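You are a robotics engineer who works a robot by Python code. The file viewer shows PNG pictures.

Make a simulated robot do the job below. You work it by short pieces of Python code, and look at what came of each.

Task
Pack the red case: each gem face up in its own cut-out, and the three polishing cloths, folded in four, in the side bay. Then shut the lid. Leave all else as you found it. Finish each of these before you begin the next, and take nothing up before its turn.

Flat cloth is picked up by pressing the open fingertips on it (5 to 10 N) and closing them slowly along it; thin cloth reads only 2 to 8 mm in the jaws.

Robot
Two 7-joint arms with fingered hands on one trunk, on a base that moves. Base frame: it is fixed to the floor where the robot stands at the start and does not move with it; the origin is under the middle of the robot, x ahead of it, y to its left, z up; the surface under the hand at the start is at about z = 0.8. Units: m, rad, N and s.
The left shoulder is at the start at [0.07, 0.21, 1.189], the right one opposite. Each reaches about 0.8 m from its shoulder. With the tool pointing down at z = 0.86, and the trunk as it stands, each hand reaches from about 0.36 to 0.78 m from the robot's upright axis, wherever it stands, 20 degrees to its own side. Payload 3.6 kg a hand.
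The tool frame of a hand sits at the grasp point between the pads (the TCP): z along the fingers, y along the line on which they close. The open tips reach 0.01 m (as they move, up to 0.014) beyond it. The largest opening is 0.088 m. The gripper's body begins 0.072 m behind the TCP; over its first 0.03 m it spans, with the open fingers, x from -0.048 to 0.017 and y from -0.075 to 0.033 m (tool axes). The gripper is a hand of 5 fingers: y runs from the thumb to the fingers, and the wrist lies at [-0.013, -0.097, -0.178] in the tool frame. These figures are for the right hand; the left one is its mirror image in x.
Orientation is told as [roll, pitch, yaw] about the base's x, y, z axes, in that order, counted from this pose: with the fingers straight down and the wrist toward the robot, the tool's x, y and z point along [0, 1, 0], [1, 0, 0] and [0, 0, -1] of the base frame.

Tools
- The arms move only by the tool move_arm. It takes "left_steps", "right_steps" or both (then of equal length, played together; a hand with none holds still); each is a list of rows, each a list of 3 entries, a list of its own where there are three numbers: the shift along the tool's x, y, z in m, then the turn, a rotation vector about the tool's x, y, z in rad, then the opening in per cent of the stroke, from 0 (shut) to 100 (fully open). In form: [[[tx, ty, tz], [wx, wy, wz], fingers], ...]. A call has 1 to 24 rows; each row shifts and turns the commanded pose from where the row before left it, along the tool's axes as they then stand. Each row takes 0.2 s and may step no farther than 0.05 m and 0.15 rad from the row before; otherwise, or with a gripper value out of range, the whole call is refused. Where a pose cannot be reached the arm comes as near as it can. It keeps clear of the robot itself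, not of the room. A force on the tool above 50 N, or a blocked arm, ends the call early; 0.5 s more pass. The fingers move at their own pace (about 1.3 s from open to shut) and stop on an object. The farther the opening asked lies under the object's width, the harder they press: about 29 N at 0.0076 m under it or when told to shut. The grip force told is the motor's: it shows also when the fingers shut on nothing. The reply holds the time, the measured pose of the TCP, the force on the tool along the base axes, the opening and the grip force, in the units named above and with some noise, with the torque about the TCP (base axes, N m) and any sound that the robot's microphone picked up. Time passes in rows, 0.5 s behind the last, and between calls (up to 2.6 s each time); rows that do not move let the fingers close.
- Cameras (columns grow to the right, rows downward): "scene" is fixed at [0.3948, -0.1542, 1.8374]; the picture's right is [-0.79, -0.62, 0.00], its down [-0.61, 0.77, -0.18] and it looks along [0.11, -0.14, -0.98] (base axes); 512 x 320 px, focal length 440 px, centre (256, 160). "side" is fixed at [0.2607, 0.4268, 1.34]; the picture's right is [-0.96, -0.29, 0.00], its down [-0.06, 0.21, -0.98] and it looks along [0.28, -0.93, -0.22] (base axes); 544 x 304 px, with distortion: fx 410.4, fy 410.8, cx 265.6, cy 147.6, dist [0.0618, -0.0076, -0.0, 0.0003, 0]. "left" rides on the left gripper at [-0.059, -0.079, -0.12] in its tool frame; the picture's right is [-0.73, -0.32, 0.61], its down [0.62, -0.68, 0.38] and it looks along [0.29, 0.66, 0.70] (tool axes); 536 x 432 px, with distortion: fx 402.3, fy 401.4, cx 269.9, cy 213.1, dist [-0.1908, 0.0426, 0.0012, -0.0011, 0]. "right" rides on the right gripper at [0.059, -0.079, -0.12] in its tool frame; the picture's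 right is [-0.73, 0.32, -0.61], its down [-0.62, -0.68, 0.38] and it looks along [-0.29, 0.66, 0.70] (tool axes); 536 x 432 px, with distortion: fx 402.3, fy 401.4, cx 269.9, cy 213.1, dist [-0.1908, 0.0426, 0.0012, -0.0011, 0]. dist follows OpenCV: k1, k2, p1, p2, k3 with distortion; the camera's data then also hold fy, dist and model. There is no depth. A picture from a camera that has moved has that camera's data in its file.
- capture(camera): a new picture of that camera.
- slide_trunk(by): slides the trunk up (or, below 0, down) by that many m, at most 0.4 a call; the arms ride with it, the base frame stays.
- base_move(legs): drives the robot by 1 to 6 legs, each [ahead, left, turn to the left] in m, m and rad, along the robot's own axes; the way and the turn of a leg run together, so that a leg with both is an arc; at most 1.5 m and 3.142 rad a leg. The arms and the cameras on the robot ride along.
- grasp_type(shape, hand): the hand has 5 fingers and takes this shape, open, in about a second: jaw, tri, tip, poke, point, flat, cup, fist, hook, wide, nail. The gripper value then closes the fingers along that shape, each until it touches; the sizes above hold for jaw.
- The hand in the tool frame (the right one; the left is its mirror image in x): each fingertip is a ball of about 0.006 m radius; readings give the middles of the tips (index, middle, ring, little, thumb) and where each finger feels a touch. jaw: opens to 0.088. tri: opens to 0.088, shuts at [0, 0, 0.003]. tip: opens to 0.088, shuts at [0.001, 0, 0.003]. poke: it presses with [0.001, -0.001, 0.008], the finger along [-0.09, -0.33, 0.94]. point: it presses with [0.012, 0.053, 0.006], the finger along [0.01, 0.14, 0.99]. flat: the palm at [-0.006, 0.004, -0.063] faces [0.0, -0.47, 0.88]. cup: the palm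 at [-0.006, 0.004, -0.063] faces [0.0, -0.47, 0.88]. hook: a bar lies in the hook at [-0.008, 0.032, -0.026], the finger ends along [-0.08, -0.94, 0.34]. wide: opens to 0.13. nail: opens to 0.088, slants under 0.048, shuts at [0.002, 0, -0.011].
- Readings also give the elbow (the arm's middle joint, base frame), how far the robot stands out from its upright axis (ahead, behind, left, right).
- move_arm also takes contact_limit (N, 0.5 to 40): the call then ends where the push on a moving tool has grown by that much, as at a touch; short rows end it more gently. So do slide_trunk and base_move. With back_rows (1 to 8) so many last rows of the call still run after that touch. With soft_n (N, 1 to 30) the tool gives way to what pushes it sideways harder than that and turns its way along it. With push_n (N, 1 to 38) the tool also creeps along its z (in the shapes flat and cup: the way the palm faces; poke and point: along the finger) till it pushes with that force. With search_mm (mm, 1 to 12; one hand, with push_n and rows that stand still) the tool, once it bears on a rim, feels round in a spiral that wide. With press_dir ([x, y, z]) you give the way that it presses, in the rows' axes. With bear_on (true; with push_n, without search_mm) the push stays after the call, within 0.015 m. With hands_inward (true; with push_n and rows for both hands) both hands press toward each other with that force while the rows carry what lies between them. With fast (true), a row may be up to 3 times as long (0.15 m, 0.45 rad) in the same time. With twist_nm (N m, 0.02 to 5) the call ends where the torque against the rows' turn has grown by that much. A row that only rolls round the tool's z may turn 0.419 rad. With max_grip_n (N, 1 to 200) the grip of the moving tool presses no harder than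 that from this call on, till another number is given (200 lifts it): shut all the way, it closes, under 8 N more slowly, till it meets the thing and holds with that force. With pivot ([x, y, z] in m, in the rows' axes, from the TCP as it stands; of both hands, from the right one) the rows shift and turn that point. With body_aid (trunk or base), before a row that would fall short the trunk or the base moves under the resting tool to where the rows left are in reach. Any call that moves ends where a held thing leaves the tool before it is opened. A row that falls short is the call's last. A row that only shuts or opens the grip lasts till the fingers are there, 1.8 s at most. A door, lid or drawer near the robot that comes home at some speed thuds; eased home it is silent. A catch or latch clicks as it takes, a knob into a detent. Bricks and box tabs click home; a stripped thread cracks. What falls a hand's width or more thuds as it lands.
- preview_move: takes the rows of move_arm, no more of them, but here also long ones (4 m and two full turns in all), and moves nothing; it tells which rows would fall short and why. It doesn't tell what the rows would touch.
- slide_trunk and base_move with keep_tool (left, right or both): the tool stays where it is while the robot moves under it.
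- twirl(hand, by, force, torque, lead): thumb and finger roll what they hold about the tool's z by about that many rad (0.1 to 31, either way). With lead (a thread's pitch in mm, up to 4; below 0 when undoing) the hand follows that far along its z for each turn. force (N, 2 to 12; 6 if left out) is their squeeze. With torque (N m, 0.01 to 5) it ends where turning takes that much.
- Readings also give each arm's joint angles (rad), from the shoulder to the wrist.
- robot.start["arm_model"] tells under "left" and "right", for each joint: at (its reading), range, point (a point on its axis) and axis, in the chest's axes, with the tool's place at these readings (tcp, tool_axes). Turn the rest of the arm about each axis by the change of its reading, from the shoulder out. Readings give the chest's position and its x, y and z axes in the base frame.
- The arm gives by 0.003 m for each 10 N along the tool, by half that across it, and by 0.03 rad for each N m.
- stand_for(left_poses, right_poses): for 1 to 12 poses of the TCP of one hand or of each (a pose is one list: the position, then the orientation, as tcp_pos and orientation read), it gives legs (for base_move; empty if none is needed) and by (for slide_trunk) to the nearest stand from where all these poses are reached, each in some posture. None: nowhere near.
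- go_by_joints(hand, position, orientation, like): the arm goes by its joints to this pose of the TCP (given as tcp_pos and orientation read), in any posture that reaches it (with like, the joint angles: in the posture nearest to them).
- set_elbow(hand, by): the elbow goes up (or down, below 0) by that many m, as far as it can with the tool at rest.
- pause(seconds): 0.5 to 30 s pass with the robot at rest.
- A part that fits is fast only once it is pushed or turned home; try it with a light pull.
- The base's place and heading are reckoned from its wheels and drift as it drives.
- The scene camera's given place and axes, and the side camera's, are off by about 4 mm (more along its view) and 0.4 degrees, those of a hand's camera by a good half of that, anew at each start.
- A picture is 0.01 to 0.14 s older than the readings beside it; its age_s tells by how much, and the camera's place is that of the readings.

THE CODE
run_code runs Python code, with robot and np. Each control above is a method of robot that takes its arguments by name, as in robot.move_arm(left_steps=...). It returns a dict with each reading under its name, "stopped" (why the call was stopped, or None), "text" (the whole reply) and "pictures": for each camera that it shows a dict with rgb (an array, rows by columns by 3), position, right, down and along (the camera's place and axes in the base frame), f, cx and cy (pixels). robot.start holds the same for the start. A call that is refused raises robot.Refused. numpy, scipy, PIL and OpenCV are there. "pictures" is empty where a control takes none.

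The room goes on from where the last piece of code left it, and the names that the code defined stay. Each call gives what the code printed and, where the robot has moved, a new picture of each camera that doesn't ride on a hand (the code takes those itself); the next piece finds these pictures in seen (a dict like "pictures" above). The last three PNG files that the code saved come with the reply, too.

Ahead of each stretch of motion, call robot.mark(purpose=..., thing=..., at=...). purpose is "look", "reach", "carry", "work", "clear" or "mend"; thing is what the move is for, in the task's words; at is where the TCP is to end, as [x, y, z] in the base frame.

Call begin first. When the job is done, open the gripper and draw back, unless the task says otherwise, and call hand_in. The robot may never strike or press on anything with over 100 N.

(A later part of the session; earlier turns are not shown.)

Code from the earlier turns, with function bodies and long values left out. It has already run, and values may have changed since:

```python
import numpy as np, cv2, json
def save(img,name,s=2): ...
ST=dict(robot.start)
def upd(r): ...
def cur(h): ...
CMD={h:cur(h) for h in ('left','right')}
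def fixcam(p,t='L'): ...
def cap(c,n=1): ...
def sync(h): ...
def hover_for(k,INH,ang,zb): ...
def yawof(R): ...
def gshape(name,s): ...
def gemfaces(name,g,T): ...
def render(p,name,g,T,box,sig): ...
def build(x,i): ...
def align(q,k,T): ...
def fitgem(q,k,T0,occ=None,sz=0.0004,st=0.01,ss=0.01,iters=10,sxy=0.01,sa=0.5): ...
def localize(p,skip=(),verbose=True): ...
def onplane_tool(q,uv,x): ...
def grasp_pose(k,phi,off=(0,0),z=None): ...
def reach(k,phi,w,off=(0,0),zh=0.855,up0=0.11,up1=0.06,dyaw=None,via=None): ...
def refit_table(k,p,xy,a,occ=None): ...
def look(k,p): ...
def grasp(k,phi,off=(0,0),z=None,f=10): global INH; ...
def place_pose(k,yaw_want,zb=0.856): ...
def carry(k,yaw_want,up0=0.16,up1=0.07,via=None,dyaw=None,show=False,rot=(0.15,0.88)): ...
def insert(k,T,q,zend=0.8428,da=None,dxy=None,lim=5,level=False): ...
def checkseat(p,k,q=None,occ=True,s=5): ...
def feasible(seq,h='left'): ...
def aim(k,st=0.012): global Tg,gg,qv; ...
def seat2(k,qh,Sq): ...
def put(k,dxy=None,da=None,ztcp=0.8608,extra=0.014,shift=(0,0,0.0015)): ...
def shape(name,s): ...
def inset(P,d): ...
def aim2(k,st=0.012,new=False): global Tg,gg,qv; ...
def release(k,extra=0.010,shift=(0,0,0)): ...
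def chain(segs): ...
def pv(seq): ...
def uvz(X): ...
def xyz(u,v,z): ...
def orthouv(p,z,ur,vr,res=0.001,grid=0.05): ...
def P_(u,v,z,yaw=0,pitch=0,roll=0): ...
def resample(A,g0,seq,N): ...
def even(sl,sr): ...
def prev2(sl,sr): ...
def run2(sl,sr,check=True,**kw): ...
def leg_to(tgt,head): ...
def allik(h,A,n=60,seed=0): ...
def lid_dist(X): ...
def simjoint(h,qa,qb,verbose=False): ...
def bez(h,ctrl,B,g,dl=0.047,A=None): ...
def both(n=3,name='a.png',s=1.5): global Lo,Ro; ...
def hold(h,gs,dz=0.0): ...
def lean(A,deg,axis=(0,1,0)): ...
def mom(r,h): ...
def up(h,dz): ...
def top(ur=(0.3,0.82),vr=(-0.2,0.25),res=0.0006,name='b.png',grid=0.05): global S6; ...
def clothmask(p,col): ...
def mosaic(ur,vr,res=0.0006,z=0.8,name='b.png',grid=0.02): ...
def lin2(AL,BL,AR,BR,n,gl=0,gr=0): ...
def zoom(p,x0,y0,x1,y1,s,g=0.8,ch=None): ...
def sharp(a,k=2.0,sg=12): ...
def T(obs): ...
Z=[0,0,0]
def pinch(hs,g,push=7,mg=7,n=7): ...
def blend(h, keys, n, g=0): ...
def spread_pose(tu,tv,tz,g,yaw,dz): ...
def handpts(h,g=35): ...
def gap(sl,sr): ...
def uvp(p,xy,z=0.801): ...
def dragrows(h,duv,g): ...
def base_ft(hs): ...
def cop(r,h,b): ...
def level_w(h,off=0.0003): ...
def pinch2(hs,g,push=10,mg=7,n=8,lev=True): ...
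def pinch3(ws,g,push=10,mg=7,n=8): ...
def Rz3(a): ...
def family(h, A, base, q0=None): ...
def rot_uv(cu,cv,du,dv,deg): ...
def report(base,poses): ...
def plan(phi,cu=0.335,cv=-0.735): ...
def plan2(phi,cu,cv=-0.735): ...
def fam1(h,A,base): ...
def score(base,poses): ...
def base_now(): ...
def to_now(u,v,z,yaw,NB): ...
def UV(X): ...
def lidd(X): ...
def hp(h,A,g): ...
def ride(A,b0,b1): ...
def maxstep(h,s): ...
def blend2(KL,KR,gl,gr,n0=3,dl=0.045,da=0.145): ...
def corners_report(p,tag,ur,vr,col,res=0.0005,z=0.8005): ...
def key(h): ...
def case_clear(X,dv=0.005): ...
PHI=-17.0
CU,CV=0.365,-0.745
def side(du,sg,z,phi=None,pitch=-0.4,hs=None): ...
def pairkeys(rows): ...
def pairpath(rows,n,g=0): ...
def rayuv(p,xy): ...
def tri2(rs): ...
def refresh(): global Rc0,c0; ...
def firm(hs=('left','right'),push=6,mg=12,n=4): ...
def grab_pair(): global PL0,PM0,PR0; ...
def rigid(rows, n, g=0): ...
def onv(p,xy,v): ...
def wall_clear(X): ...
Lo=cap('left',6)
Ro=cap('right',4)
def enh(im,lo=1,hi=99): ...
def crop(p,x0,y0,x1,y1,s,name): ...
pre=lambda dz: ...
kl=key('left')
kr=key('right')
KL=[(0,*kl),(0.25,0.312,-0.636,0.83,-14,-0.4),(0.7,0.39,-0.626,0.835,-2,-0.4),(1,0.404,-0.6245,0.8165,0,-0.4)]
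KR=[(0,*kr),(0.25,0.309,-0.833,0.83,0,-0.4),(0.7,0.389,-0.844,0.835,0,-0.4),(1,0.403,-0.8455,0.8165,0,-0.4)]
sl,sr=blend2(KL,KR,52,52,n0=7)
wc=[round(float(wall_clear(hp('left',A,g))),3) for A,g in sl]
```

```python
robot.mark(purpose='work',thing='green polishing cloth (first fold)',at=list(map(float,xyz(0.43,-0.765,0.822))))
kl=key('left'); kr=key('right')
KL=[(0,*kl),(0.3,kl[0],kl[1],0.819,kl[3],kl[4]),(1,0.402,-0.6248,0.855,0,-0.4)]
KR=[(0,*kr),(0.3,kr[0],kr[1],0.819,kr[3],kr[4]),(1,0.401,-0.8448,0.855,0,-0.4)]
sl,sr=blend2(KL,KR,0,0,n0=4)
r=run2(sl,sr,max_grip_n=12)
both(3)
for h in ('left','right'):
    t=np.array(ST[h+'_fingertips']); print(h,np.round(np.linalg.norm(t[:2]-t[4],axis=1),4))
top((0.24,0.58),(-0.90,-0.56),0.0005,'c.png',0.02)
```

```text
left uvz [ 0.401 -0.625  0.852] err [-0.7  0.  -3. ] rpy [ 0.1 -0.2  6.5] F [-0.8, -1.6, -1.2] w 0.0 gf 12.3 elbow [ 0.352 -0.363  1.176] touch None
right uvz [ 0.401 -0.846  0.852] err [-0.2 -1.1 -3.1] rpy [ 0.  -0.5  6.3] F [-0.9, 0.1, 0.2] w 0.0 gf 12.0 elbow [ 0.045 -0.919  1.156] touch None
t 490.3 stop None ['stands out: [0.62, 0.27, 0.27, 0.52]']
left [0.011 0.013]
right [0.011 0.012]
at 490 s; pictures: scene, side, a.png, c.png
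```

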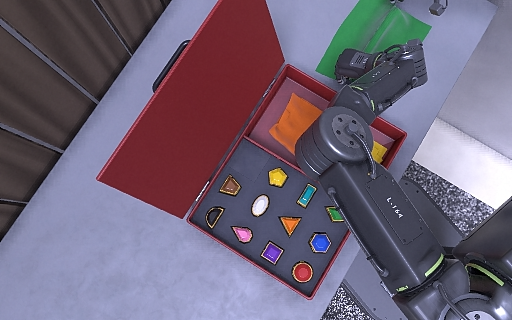

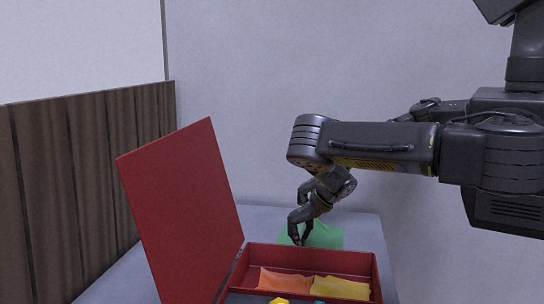

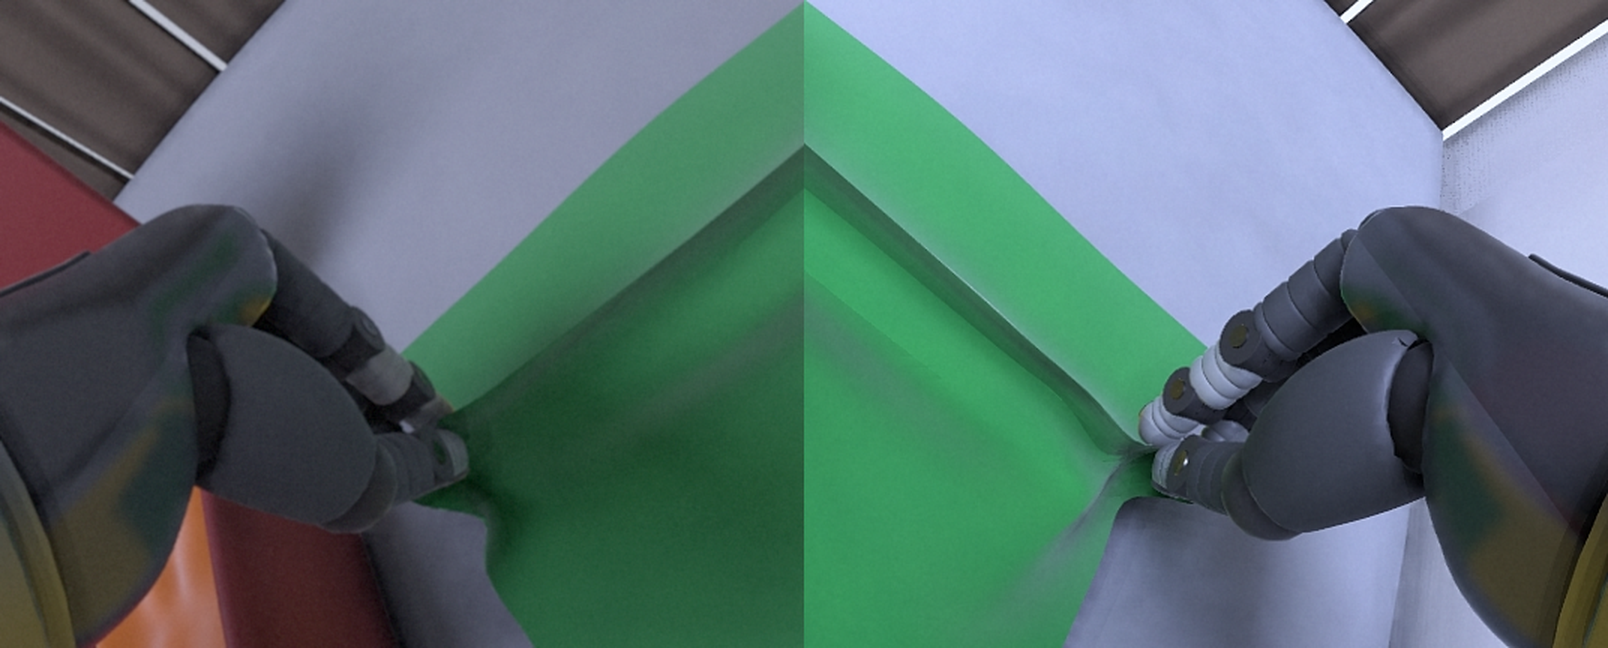

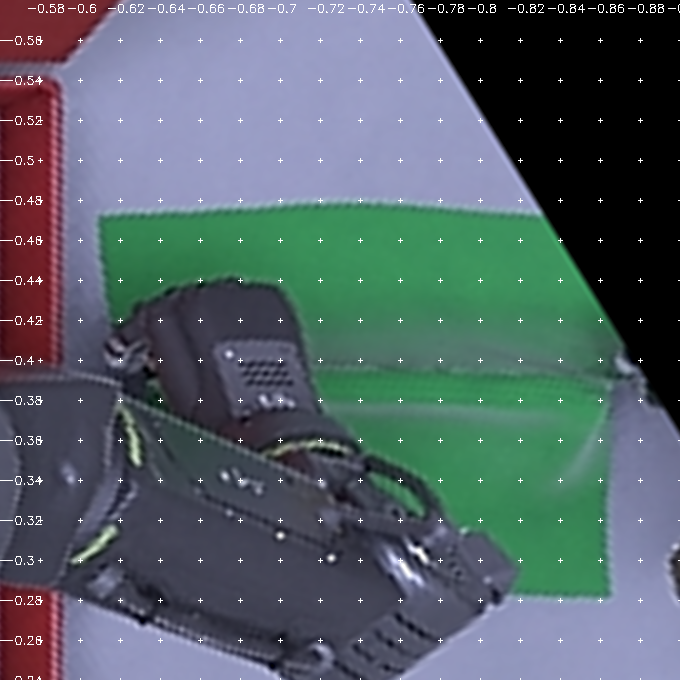

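```python
sync('left'); sync('right')
a=uvz(CMD['left'][0]); b=uvz(CMD['right'][0]); m=(a+b)/2; hs=np.linalg.norm((a-b)[:2])/2; print(m,hs)
hc=rot_uv(CU,CV,-0.085,0,PHI); print(hc)
sl,sr=pairpath([(0,*m,0,-0.4,hs),(0.35,0.39,-0.735,0.925,-1,-0.4,hs),(0.7,0.335,-0.728,0.965,-9,-0.4,hs),(1,*hc,0.968,PHI,-0.4,hs)],12)
r=run2(sl,sr)
both(3); Sd=cap('side',4); save(Sd['rgb'][150:280,280:420],'b.png',7)
```

```text
[ 0.401 -0.735  0.852] 0.11060290457307177
(np.float64(0.283714095743142), np.float64(-0.7201484050985674))
left uvz [ 0.316 -0.614  0.968] err [0.1 0.8 0.3] rpy [ -0.1  -0.7 -10.7] F [-1.1, -1.7, -0.4] w 0.0 gf 12.3 elbow [ 0.335 -0.352  1.304] touch None
right uvz [ 0.252 -0.826  0.969] err [ 0.3 -0.   0.5] rpy [ -0.3  -0.3 -10.6] F [-1.3, 0.7, -0.9] w 0.0 gf 11.8 elbow [-0.105 -0.937  1.189] touch None
t 493.2 stop None ['stands out: [0.46, 0.27, 0.27, 0.58]']
at 494 s; pictures: scene, side, a.png, b.png
```

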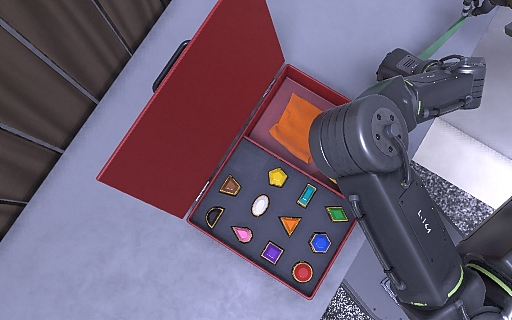

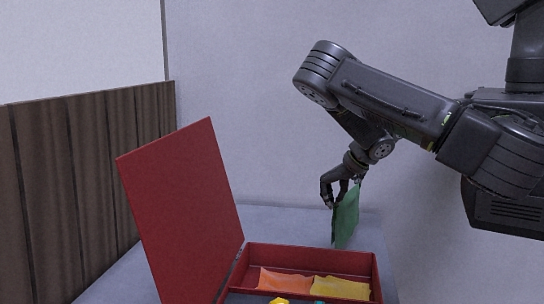

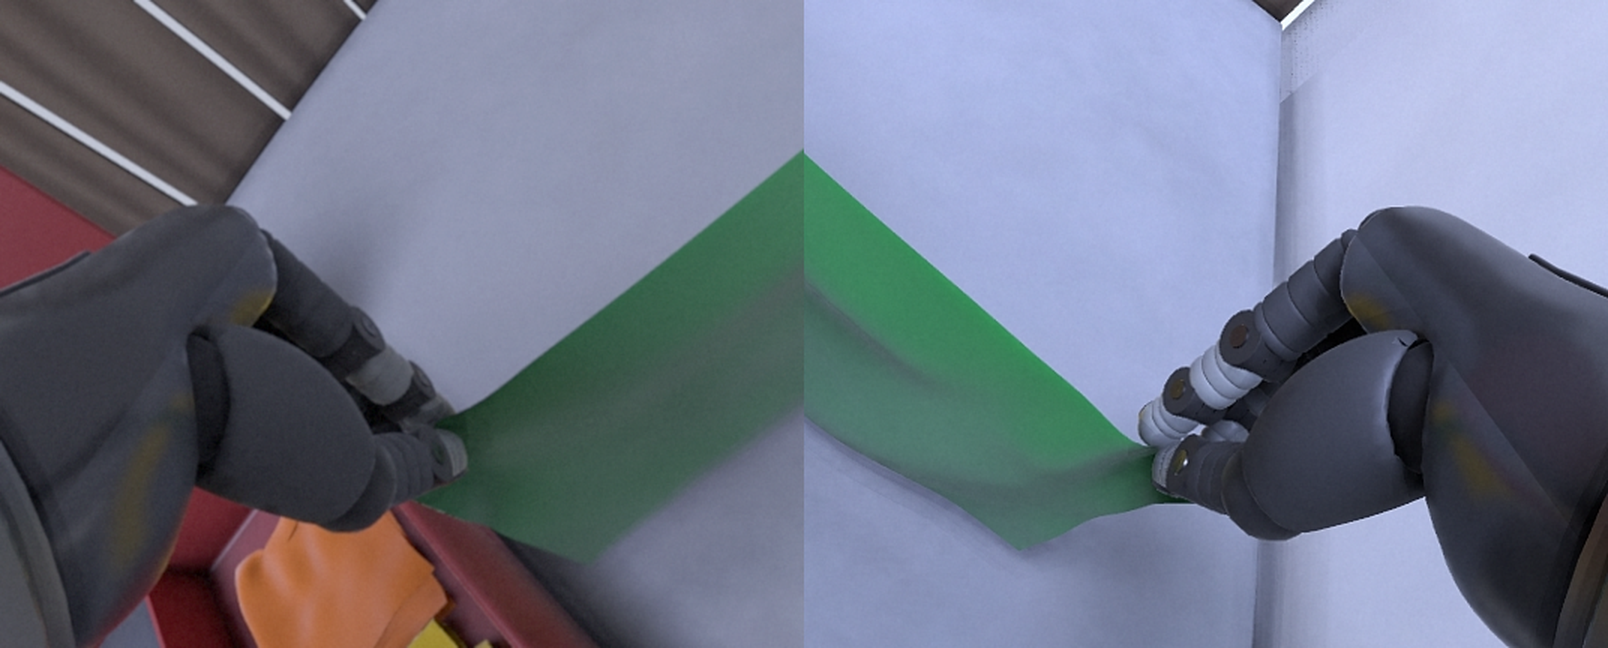

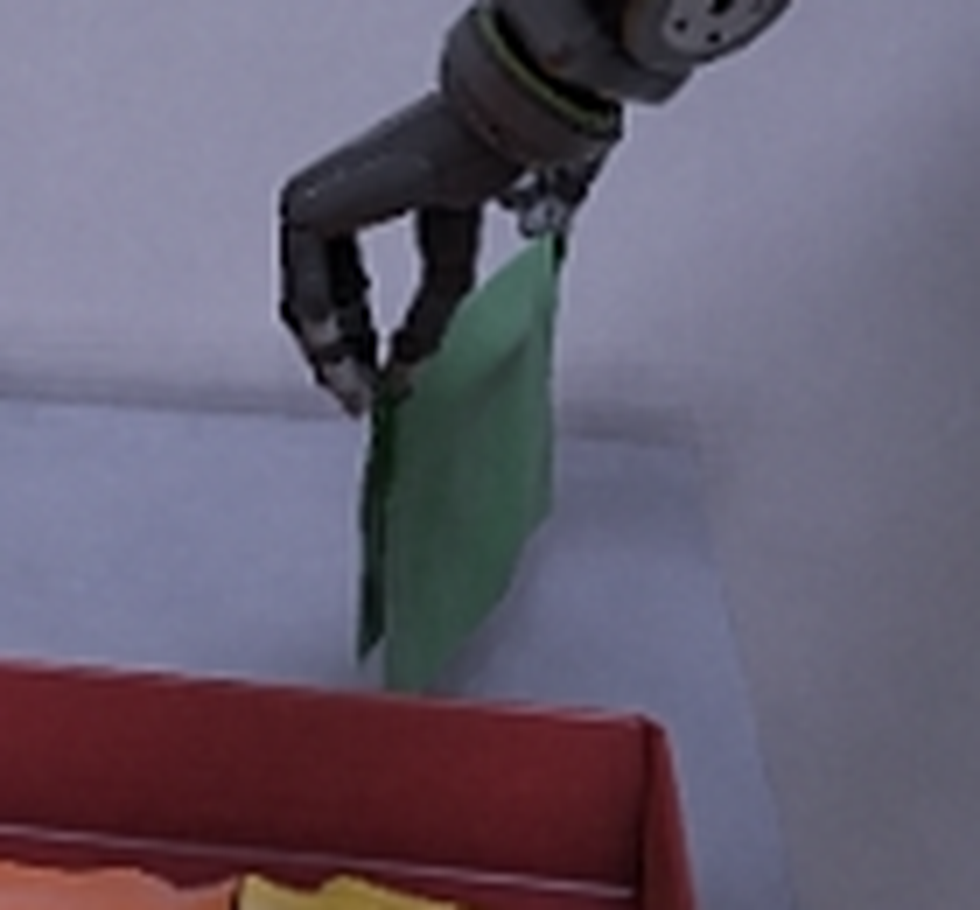

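```python
print('far half left',onv(Sd,(280+360/7,150+667/7),-0.597+(-0.004)),'top left',onv(Sd,(280+378/7,150+372/7),-0.60))
print('near half right',tri2([rayuv(fixcam(Ro,'R'),((1022-804)/1.5,551/1.5)),rayuv(Sd,(280+552/7,150+513/7))]))
for z in (0.81,0.82,0.83): print(z,uvp(fixcam(Lo),(588/1.5,563/1.5),z),uvp(fixcam(Ro,'R'),((1022-804)/1.5,551/1.5),z))
```

```text
far half left [ 0.314 -0.601  0.861] top left [ 0.311 -0.6    0.976]
near half right (array([ 0.236, -0.838,  0.828]), [0.0015, 0.0015])
0.81 [ 0.314 -0.587  0.81 ] [ 0.24  -0.845  0.81 ]
0.82 [ 0.311 -0.589  0.82 ] [ 0.239 -0.842  0.82 ]
0.83 [ 0.308 -0.591  0.83 ] [ 0.237 -0.838  0.83 ]
at 494 s; pictures: none, as the robot has not moved
```

```python
sync('left'); sync('right')
a=uvz(CMD['left'][0]); b=uvz(CMD['right'][0]); m=(a+b)/2; hs=np.linalg.norm((a-b)[:2])/2; print(m,hs)
pt=lambda du:rot_uv(CU,CV,du,0,PHI)
sl,sr=pairpath([(0,*m,PHI,-0.4,hs),(0.15,*pt(-0.078),0.944,PHI,-0.4,hs),(0.55,*pt(-0.008),0.893,PHI,-1.2,hs),(1,*pt(0.066),0.821,PHI,-2.5,hs)],13)
r=run2(sl,sr)
both(3); top((0.2,0.56),(-0.92,-0.52),0.0005,'b.png',0.02); Sd=cap('side',3); save(Sd['rgb'][190:280,230:390],'c.png',7)
```

```text
[ 0.284 -0.72   0.968] 0.11101254433621453
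left uvz [ 0.46  -0.658  0.821] err [-0.5  0.4 -0.4] rpy [  0.   -2.3 -10.7] F [-0.7, -1.6, -0.1] w 0.0 gf 12.4 elbow [ 0.349 -0.355  1.13 ] touch None
right uvz [ 0.395 -0.869  0.821] err [-0.8  1.2  0. ] rpy [  0.2  -2.2 -10.4] F [-1.5, 0.9, 0.3] w 0.0 gf 11.9 elbow [ 0.047 -0.916  1.143] touch None
t 497.4 stop None ['stands out: [0.61, 0.27, 0.27, 0.52]']
at 498 s; pictures: scene, side, a.png, b.png, c.png
```

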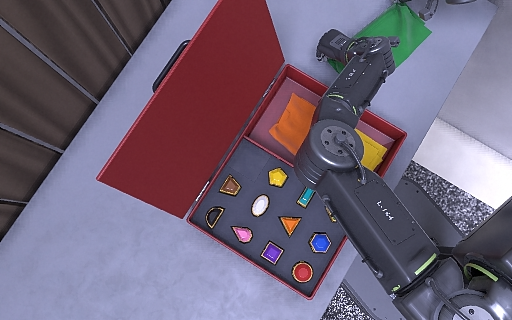

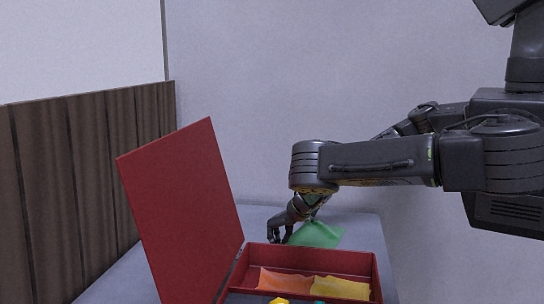

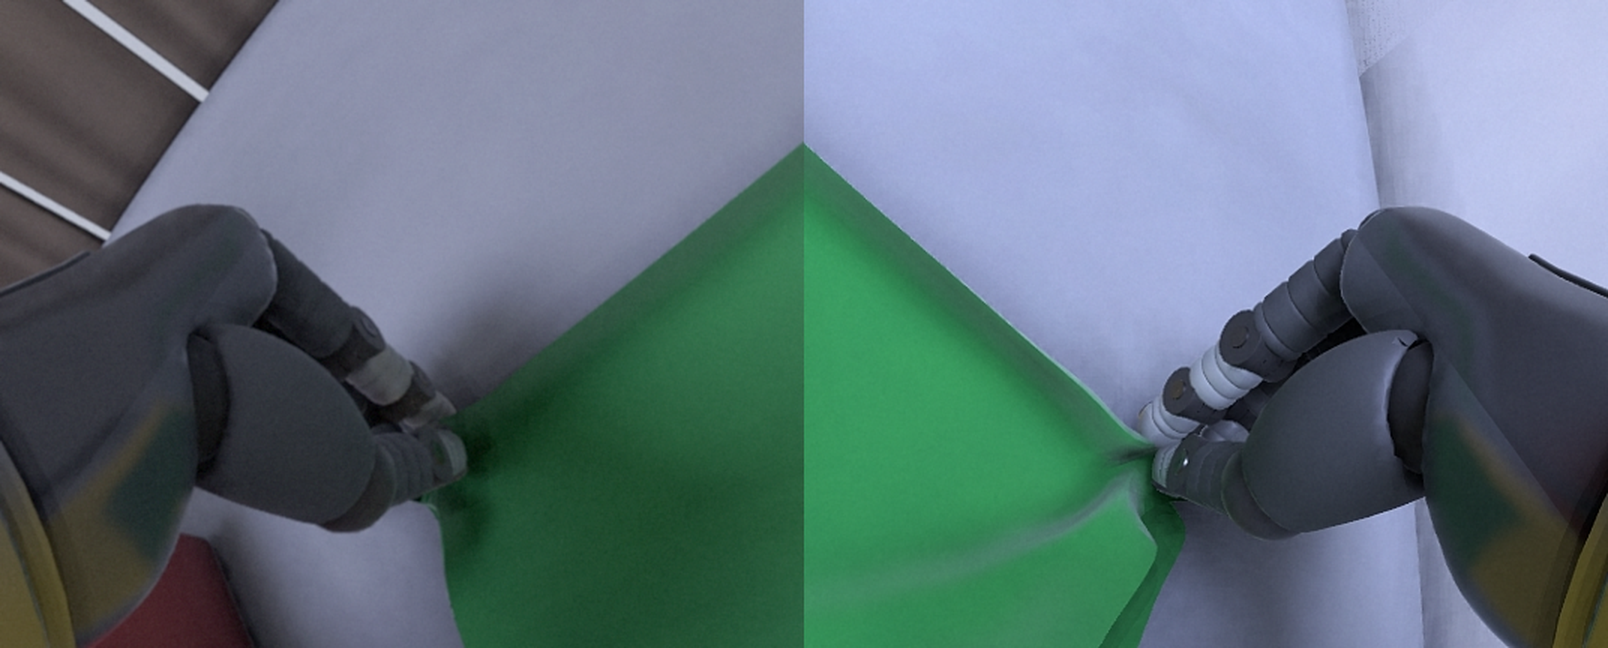

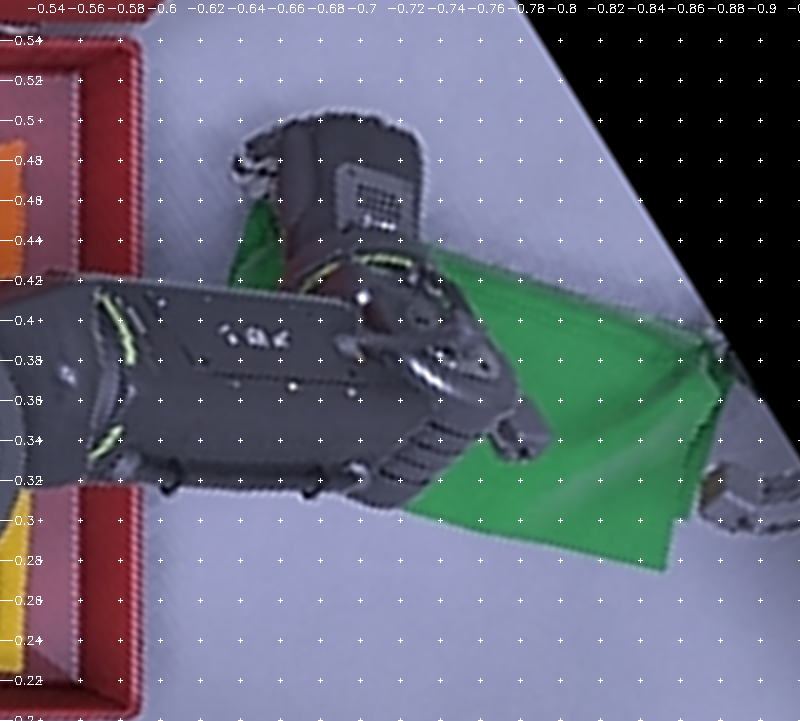

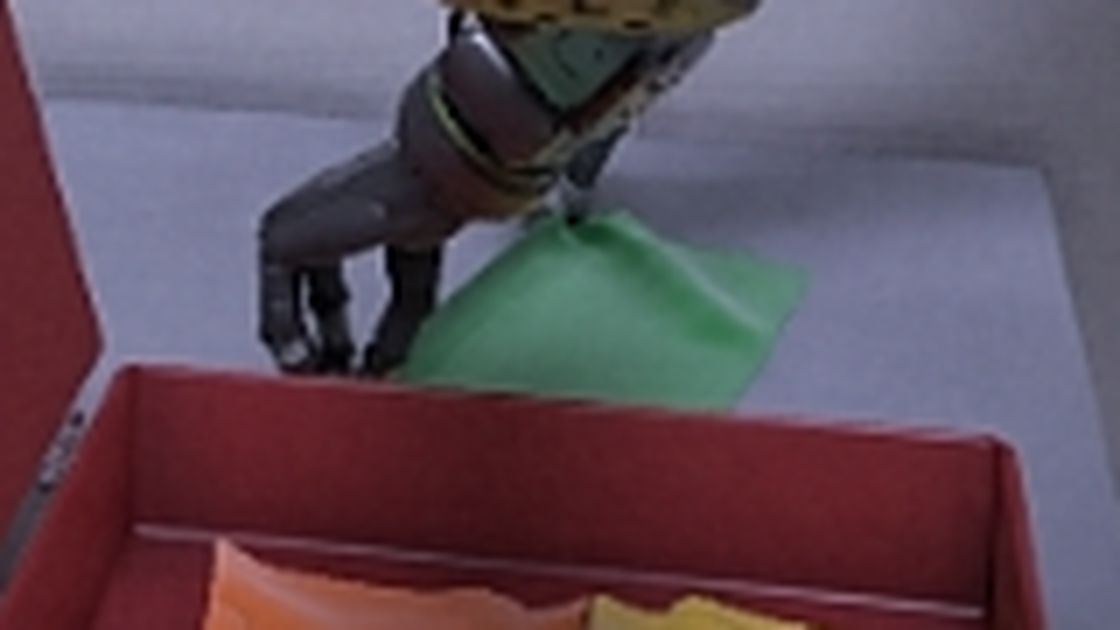

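```python
sl,sr=pairpath([(0,*pt(0.066),0.821,PHI,-2.5,hs),(1,*pt(0.068),0.817,PHI,-3.5,hs)],3,g=40)
r=run2(sl,sr)
for h in ('left','right'):
    t=np.array(ST[h+'_fingertips']); A=cur(h); print(h,np.round(UV(t@A[1].T+A[0]),4).tolist())
both(3); top((0.2,0.56),(-0.92,-0.52),0.0005,'b.png',0.02); Sd=cap('side',3); save(Sd['rgb'][190:280,230:390],'c.png',7)
```

```text
left uvz [ 0.462 -0.658  0.816] err [-0.1  0.4 -0.8] rpy [  0.1  -3.4 -10.7] F [-0.5, -1.0, -0.4] w 0.0328 gf 0.1 elbow [ 0.347 -0.357  1.126] touch None
right uvz [ 0.398 -0.871  0.816] err [-0.   0.4 -0.6] rpy [  0.2  -3.3 -10.5] F [-1.4, 0.2, 0.0] w 0.0344 gf 0.1 elbow [ 0.047 -0.915  1.138] touch None
t 498.6 stop None ['stands out: [0.63, 0.27, 0.27, 0.52]']
left [[0.4837, -0.6704, 0.814], [0.4883, -0.6559, 0.8146], [0.4919, -0.6432, 0.8176], [0.4954, -0.631, 0.8272], [0.4393, -0.651, 0.8115]]
right [[0.4221, -0.8728, 0.8151], [0.417, -0.8864, 0.8149], [0.4133, -0.9, 0.8179], [0.4114, -0.9122, 0.828], [0.3747, -0.8631, 0.8126]]
at 499 s; pictures: scene, side, a.png, b.png, c.png
```

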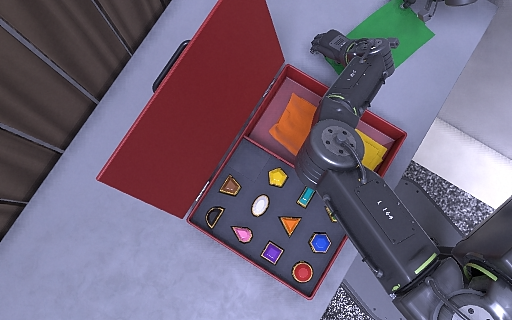

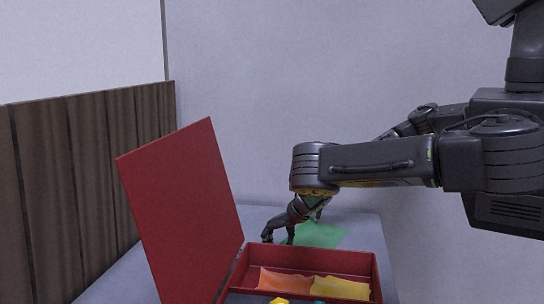

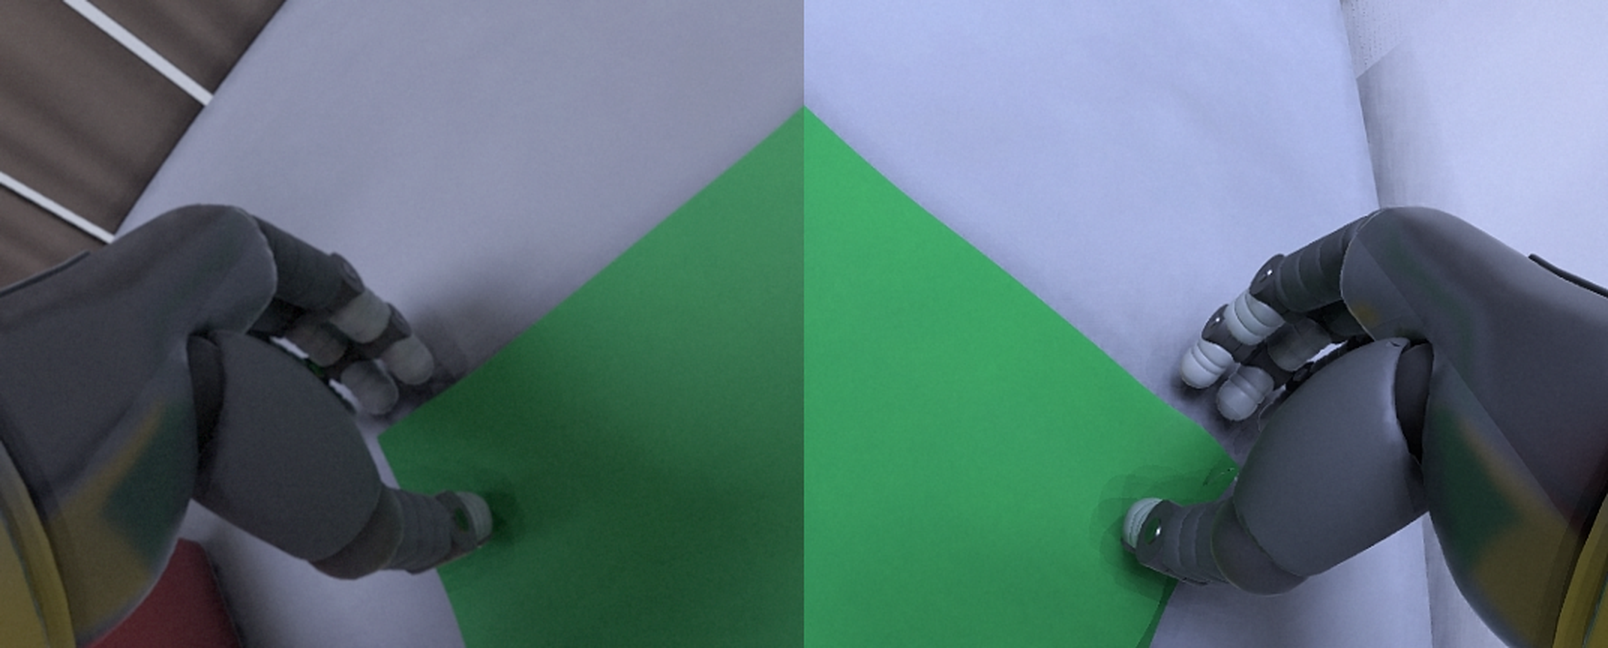

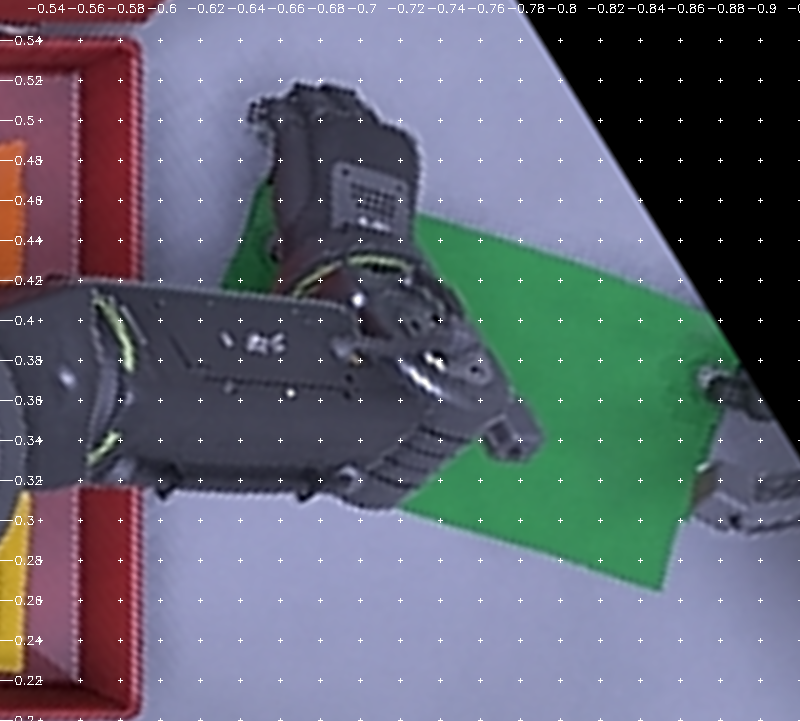

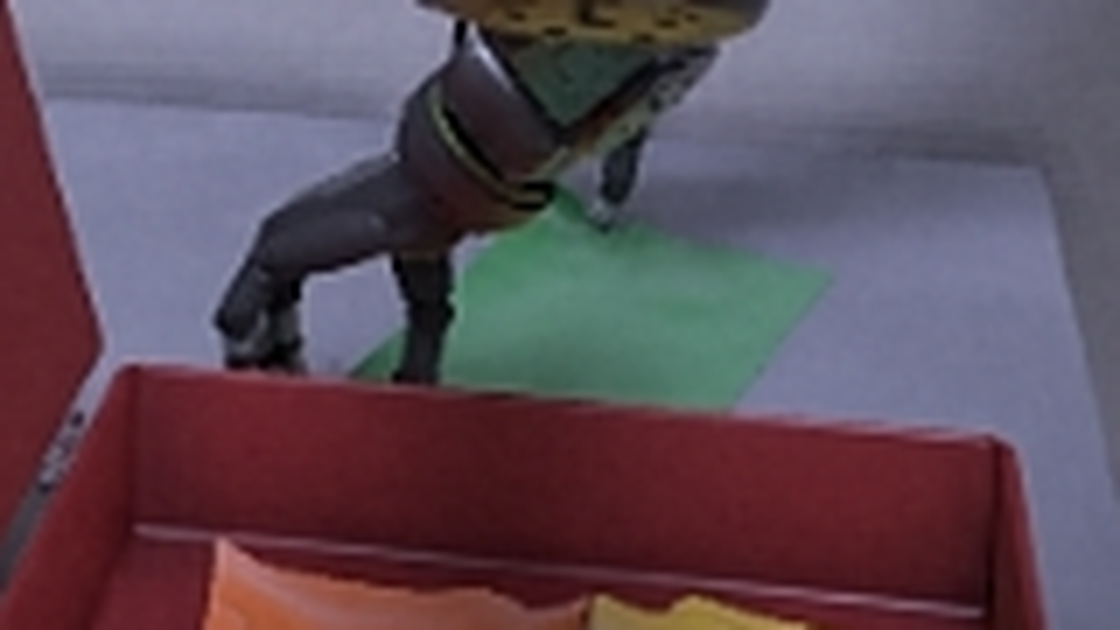

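```python
robot.mark(purpose='work',thing='green polishing cloth (even the layers)',at=list(map(float,xyz(0.458,-0.773,0.813))))
sync('left'); sync('right')
r=upd(robot.move_arm(left_steps=[[[0,0,0.002],Z,40]]+[[Z,Z,40]]*3,right_steps=[[[0,0,0.003],Z,40]]+[[Z,Z,40]]*3,push_n=2.5,bear_on=True)); sync('left'); sync('right')
print(r['stopped'],[(uvz(r[h+'_tcp_pos']),r[h+'_force']) for h in ('left','right')])
for h in ('left','right'):
    t=np.array(ST[h+'_fingertips']); A=cur(h); print(h,np.round(UV(t@A[1].T+A[0]),4)[:,2].tolist())
if min(r['left_force'][2],r['right_force'][2])>0.8:
    d=[(0.0075*np.cos(np.radians(17)),-0.0075*np.sin(np.radians(17)))]*4
    r=upd(robot.move_arm(left_steps=dragrows('left',d,40),right_steps=dragrows('right',d,40),push_n=2)); sync('left'); sync('right')
    print(r['stopped'],[(uvz(r[h+'_tcp_pos']),r[h+'_force']) for h in ('left','right')])
both(3); top((0.2,0.56),(-0.92,-0.52),0.0005,'b.png',0.02); Sd=cap('side',3); save(Sd['rgb'][190:280,230:390],'c.png',7)
```

```text
None [(array([ 0.462, -0.658,  0.813]), [-1.0, -0.9, 3.5]), (array([ 0.398, -0.87 ,  0.812]), [-1.5, 0.3, 4.7])]
left [0.8104, 0.8111, 0.8141, 0.8236, 0.808]
right [0.811, 0.8108, 0.8138, 0.8239, 0.8085]
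None [(array([ 0.491, -0.668,  0.813]), [-1.5, -1.5, 1.7]), (array([ 0.426, -0.878,  0.813]), [-1.7, 0.6, -0.5])]
at 502 s; pictures: scene, side, a.png, b.png, c.png
```

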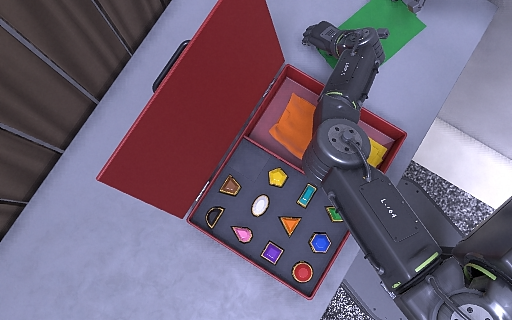

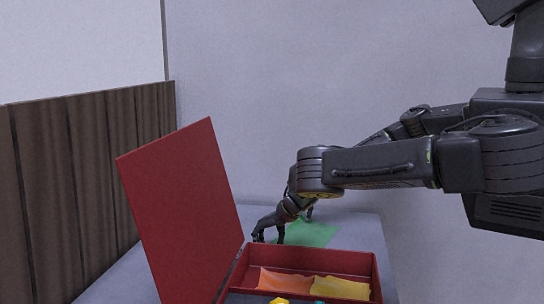

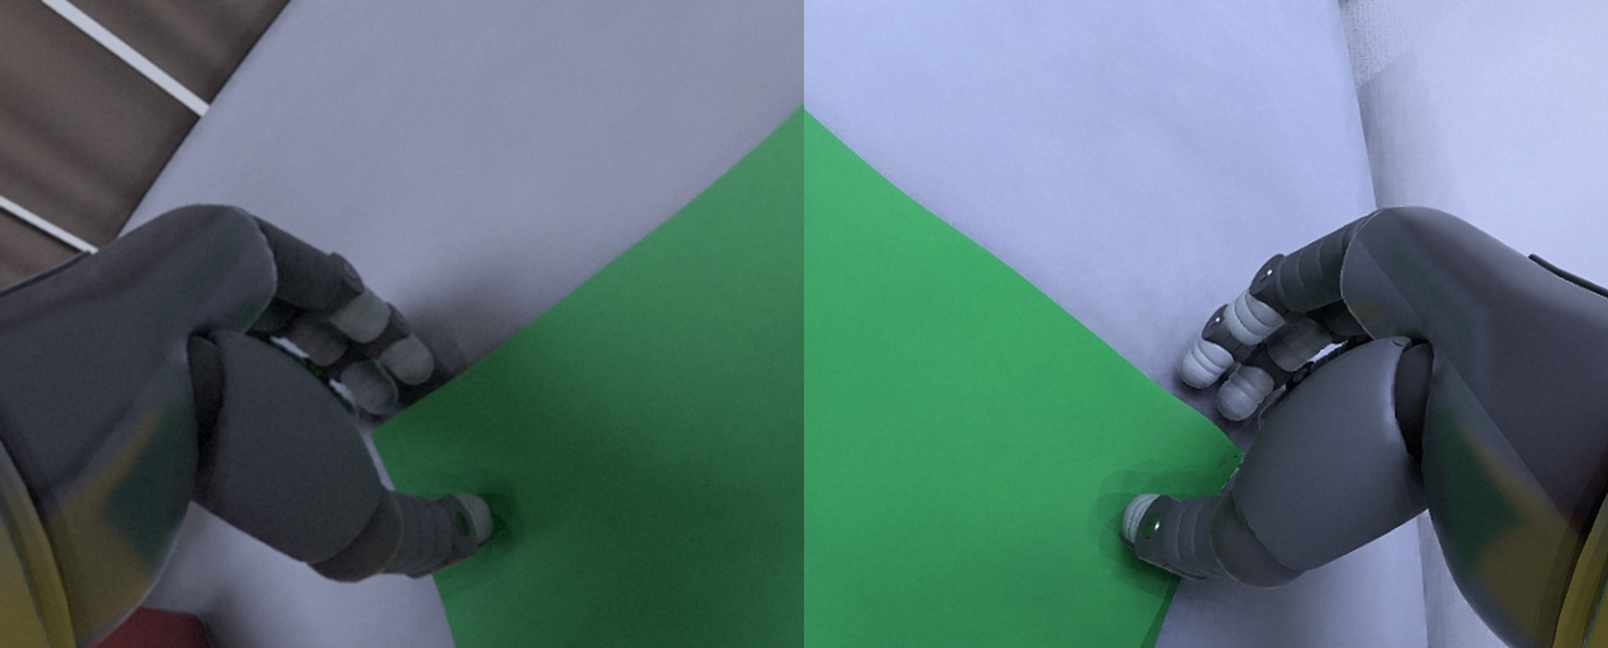

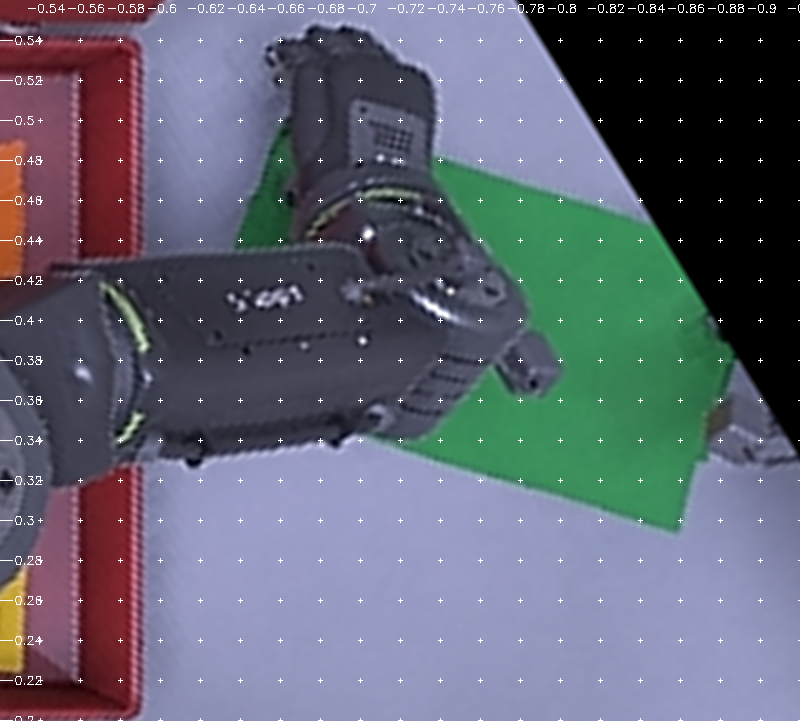

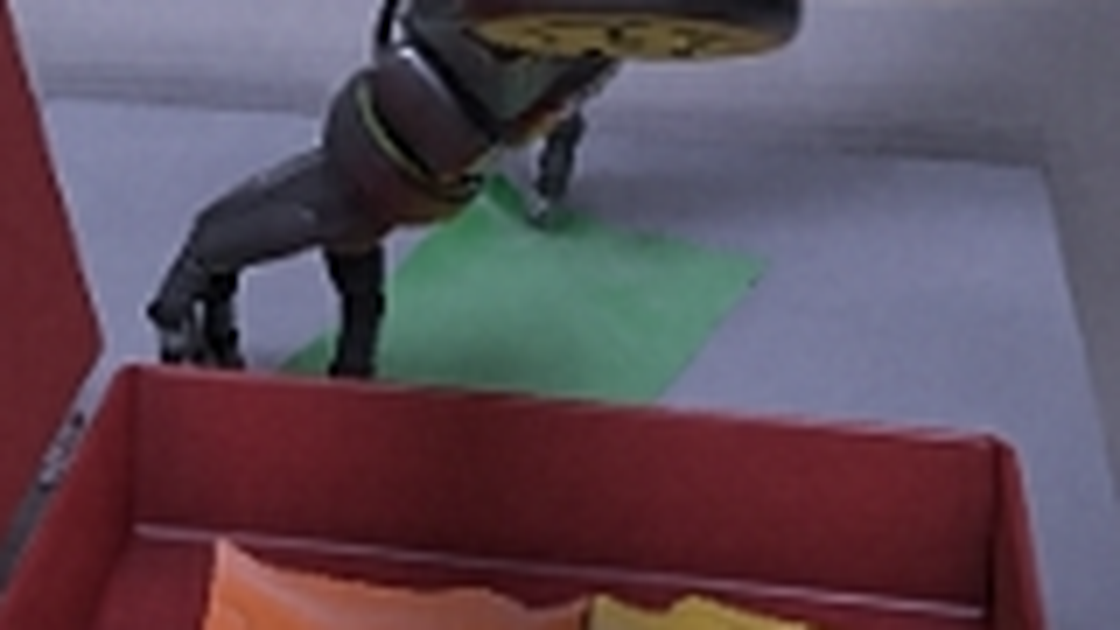

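```python
robot.mark(purpose='mend',thing='green polishing cloth (even the layers)',at=list(map(float,xyz(0.361,-0.740,0.8145))))
sync('left'); sync('right')
a=uvz(CMD['left'][0]); b=uvz(CMD['right'][0]); m=(a+b)/2; hs=np.linalg.norm((a-b)[:2])/2; print(m,hs)
sl,sr=pairpath([(0,*m,PHI,-3.4,hs),(0.25,m[0]-0.004,m[1]+0.001,0.834,PHI,-3,hs),(0.72,0.375,-0.744,0.84,PHI,-1.5,0.103),(1,0.361,-0.740,0.8175,PHI,-1.3,0.102)],8,g=41)
print(gap(sl,sr),[round(float(wall_clear(hp('left',A,g))),3) for A,g in sl])
r=run2(sl,sr)
for h in ('left','right'):
    t=np.array(ST[h+'_fingertips']); A=cur(h); print(h,np.round(UV(t@A[1].T+A[0]),4).tolist())
both(5); mosaic((0.24,0.54),(-0.92,-0.56),0.0005,0.802,'b.png',0.02); top((0.24,0.54),(-0.92,-0.56),0.0005,'c.png',0.02)
```

```text
[ 0.458 -0.773  0.813] 0.11018611527774273
[0.055 0.055 0.053 0.048 0.043 0.041 0.039 0.039] [0.045, 0.049, 0.049, 0.047, 0.045, 0.044, 0.035, 0.023]
left uvz [ 0.391 -0.642  0.817] err [ 0.4  0.4 -0.7] rpy [ -0.1  -1.6 -10.3] F [-0.4, -0.6, -0.5] w 0.0351 gf 0.0 elbow [ 0.352 -0.343  1.121] touch None
right uvz [ 0.332 -0.838  0.817] err [ 0.5 -0.6 -0.1] rpy [ -0.2  -1.6 -10.9] F [-1.6, 0.3, -0.7] w 0.0349 gf 0.1 elbow [ 0.003 -0.928  1.138] touch None
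t 503.8 stop None ['stands out: [0.56, 0.27, 0.27, 0.54]']
left [[0.4126, -0.654, 0.8139], [0.4171, -0.6395, 0.8145], [0.4207, -0.6268, 0.8174], [0.4265, -0.6157, 0.8278], [0.3671, -0.6345, 0.8132]]
right [[0.3561, -0.8405, 0.8154], [0.3509, -0.8555, 0.8145], [0.3487, -0.8672, 0.8181], [0.3454, -0.8798, 0.8285], [0.3076, -0.8309, 0.8139]]
at 504 s; pictures: scene, side, a.png, b.png, c.png
```

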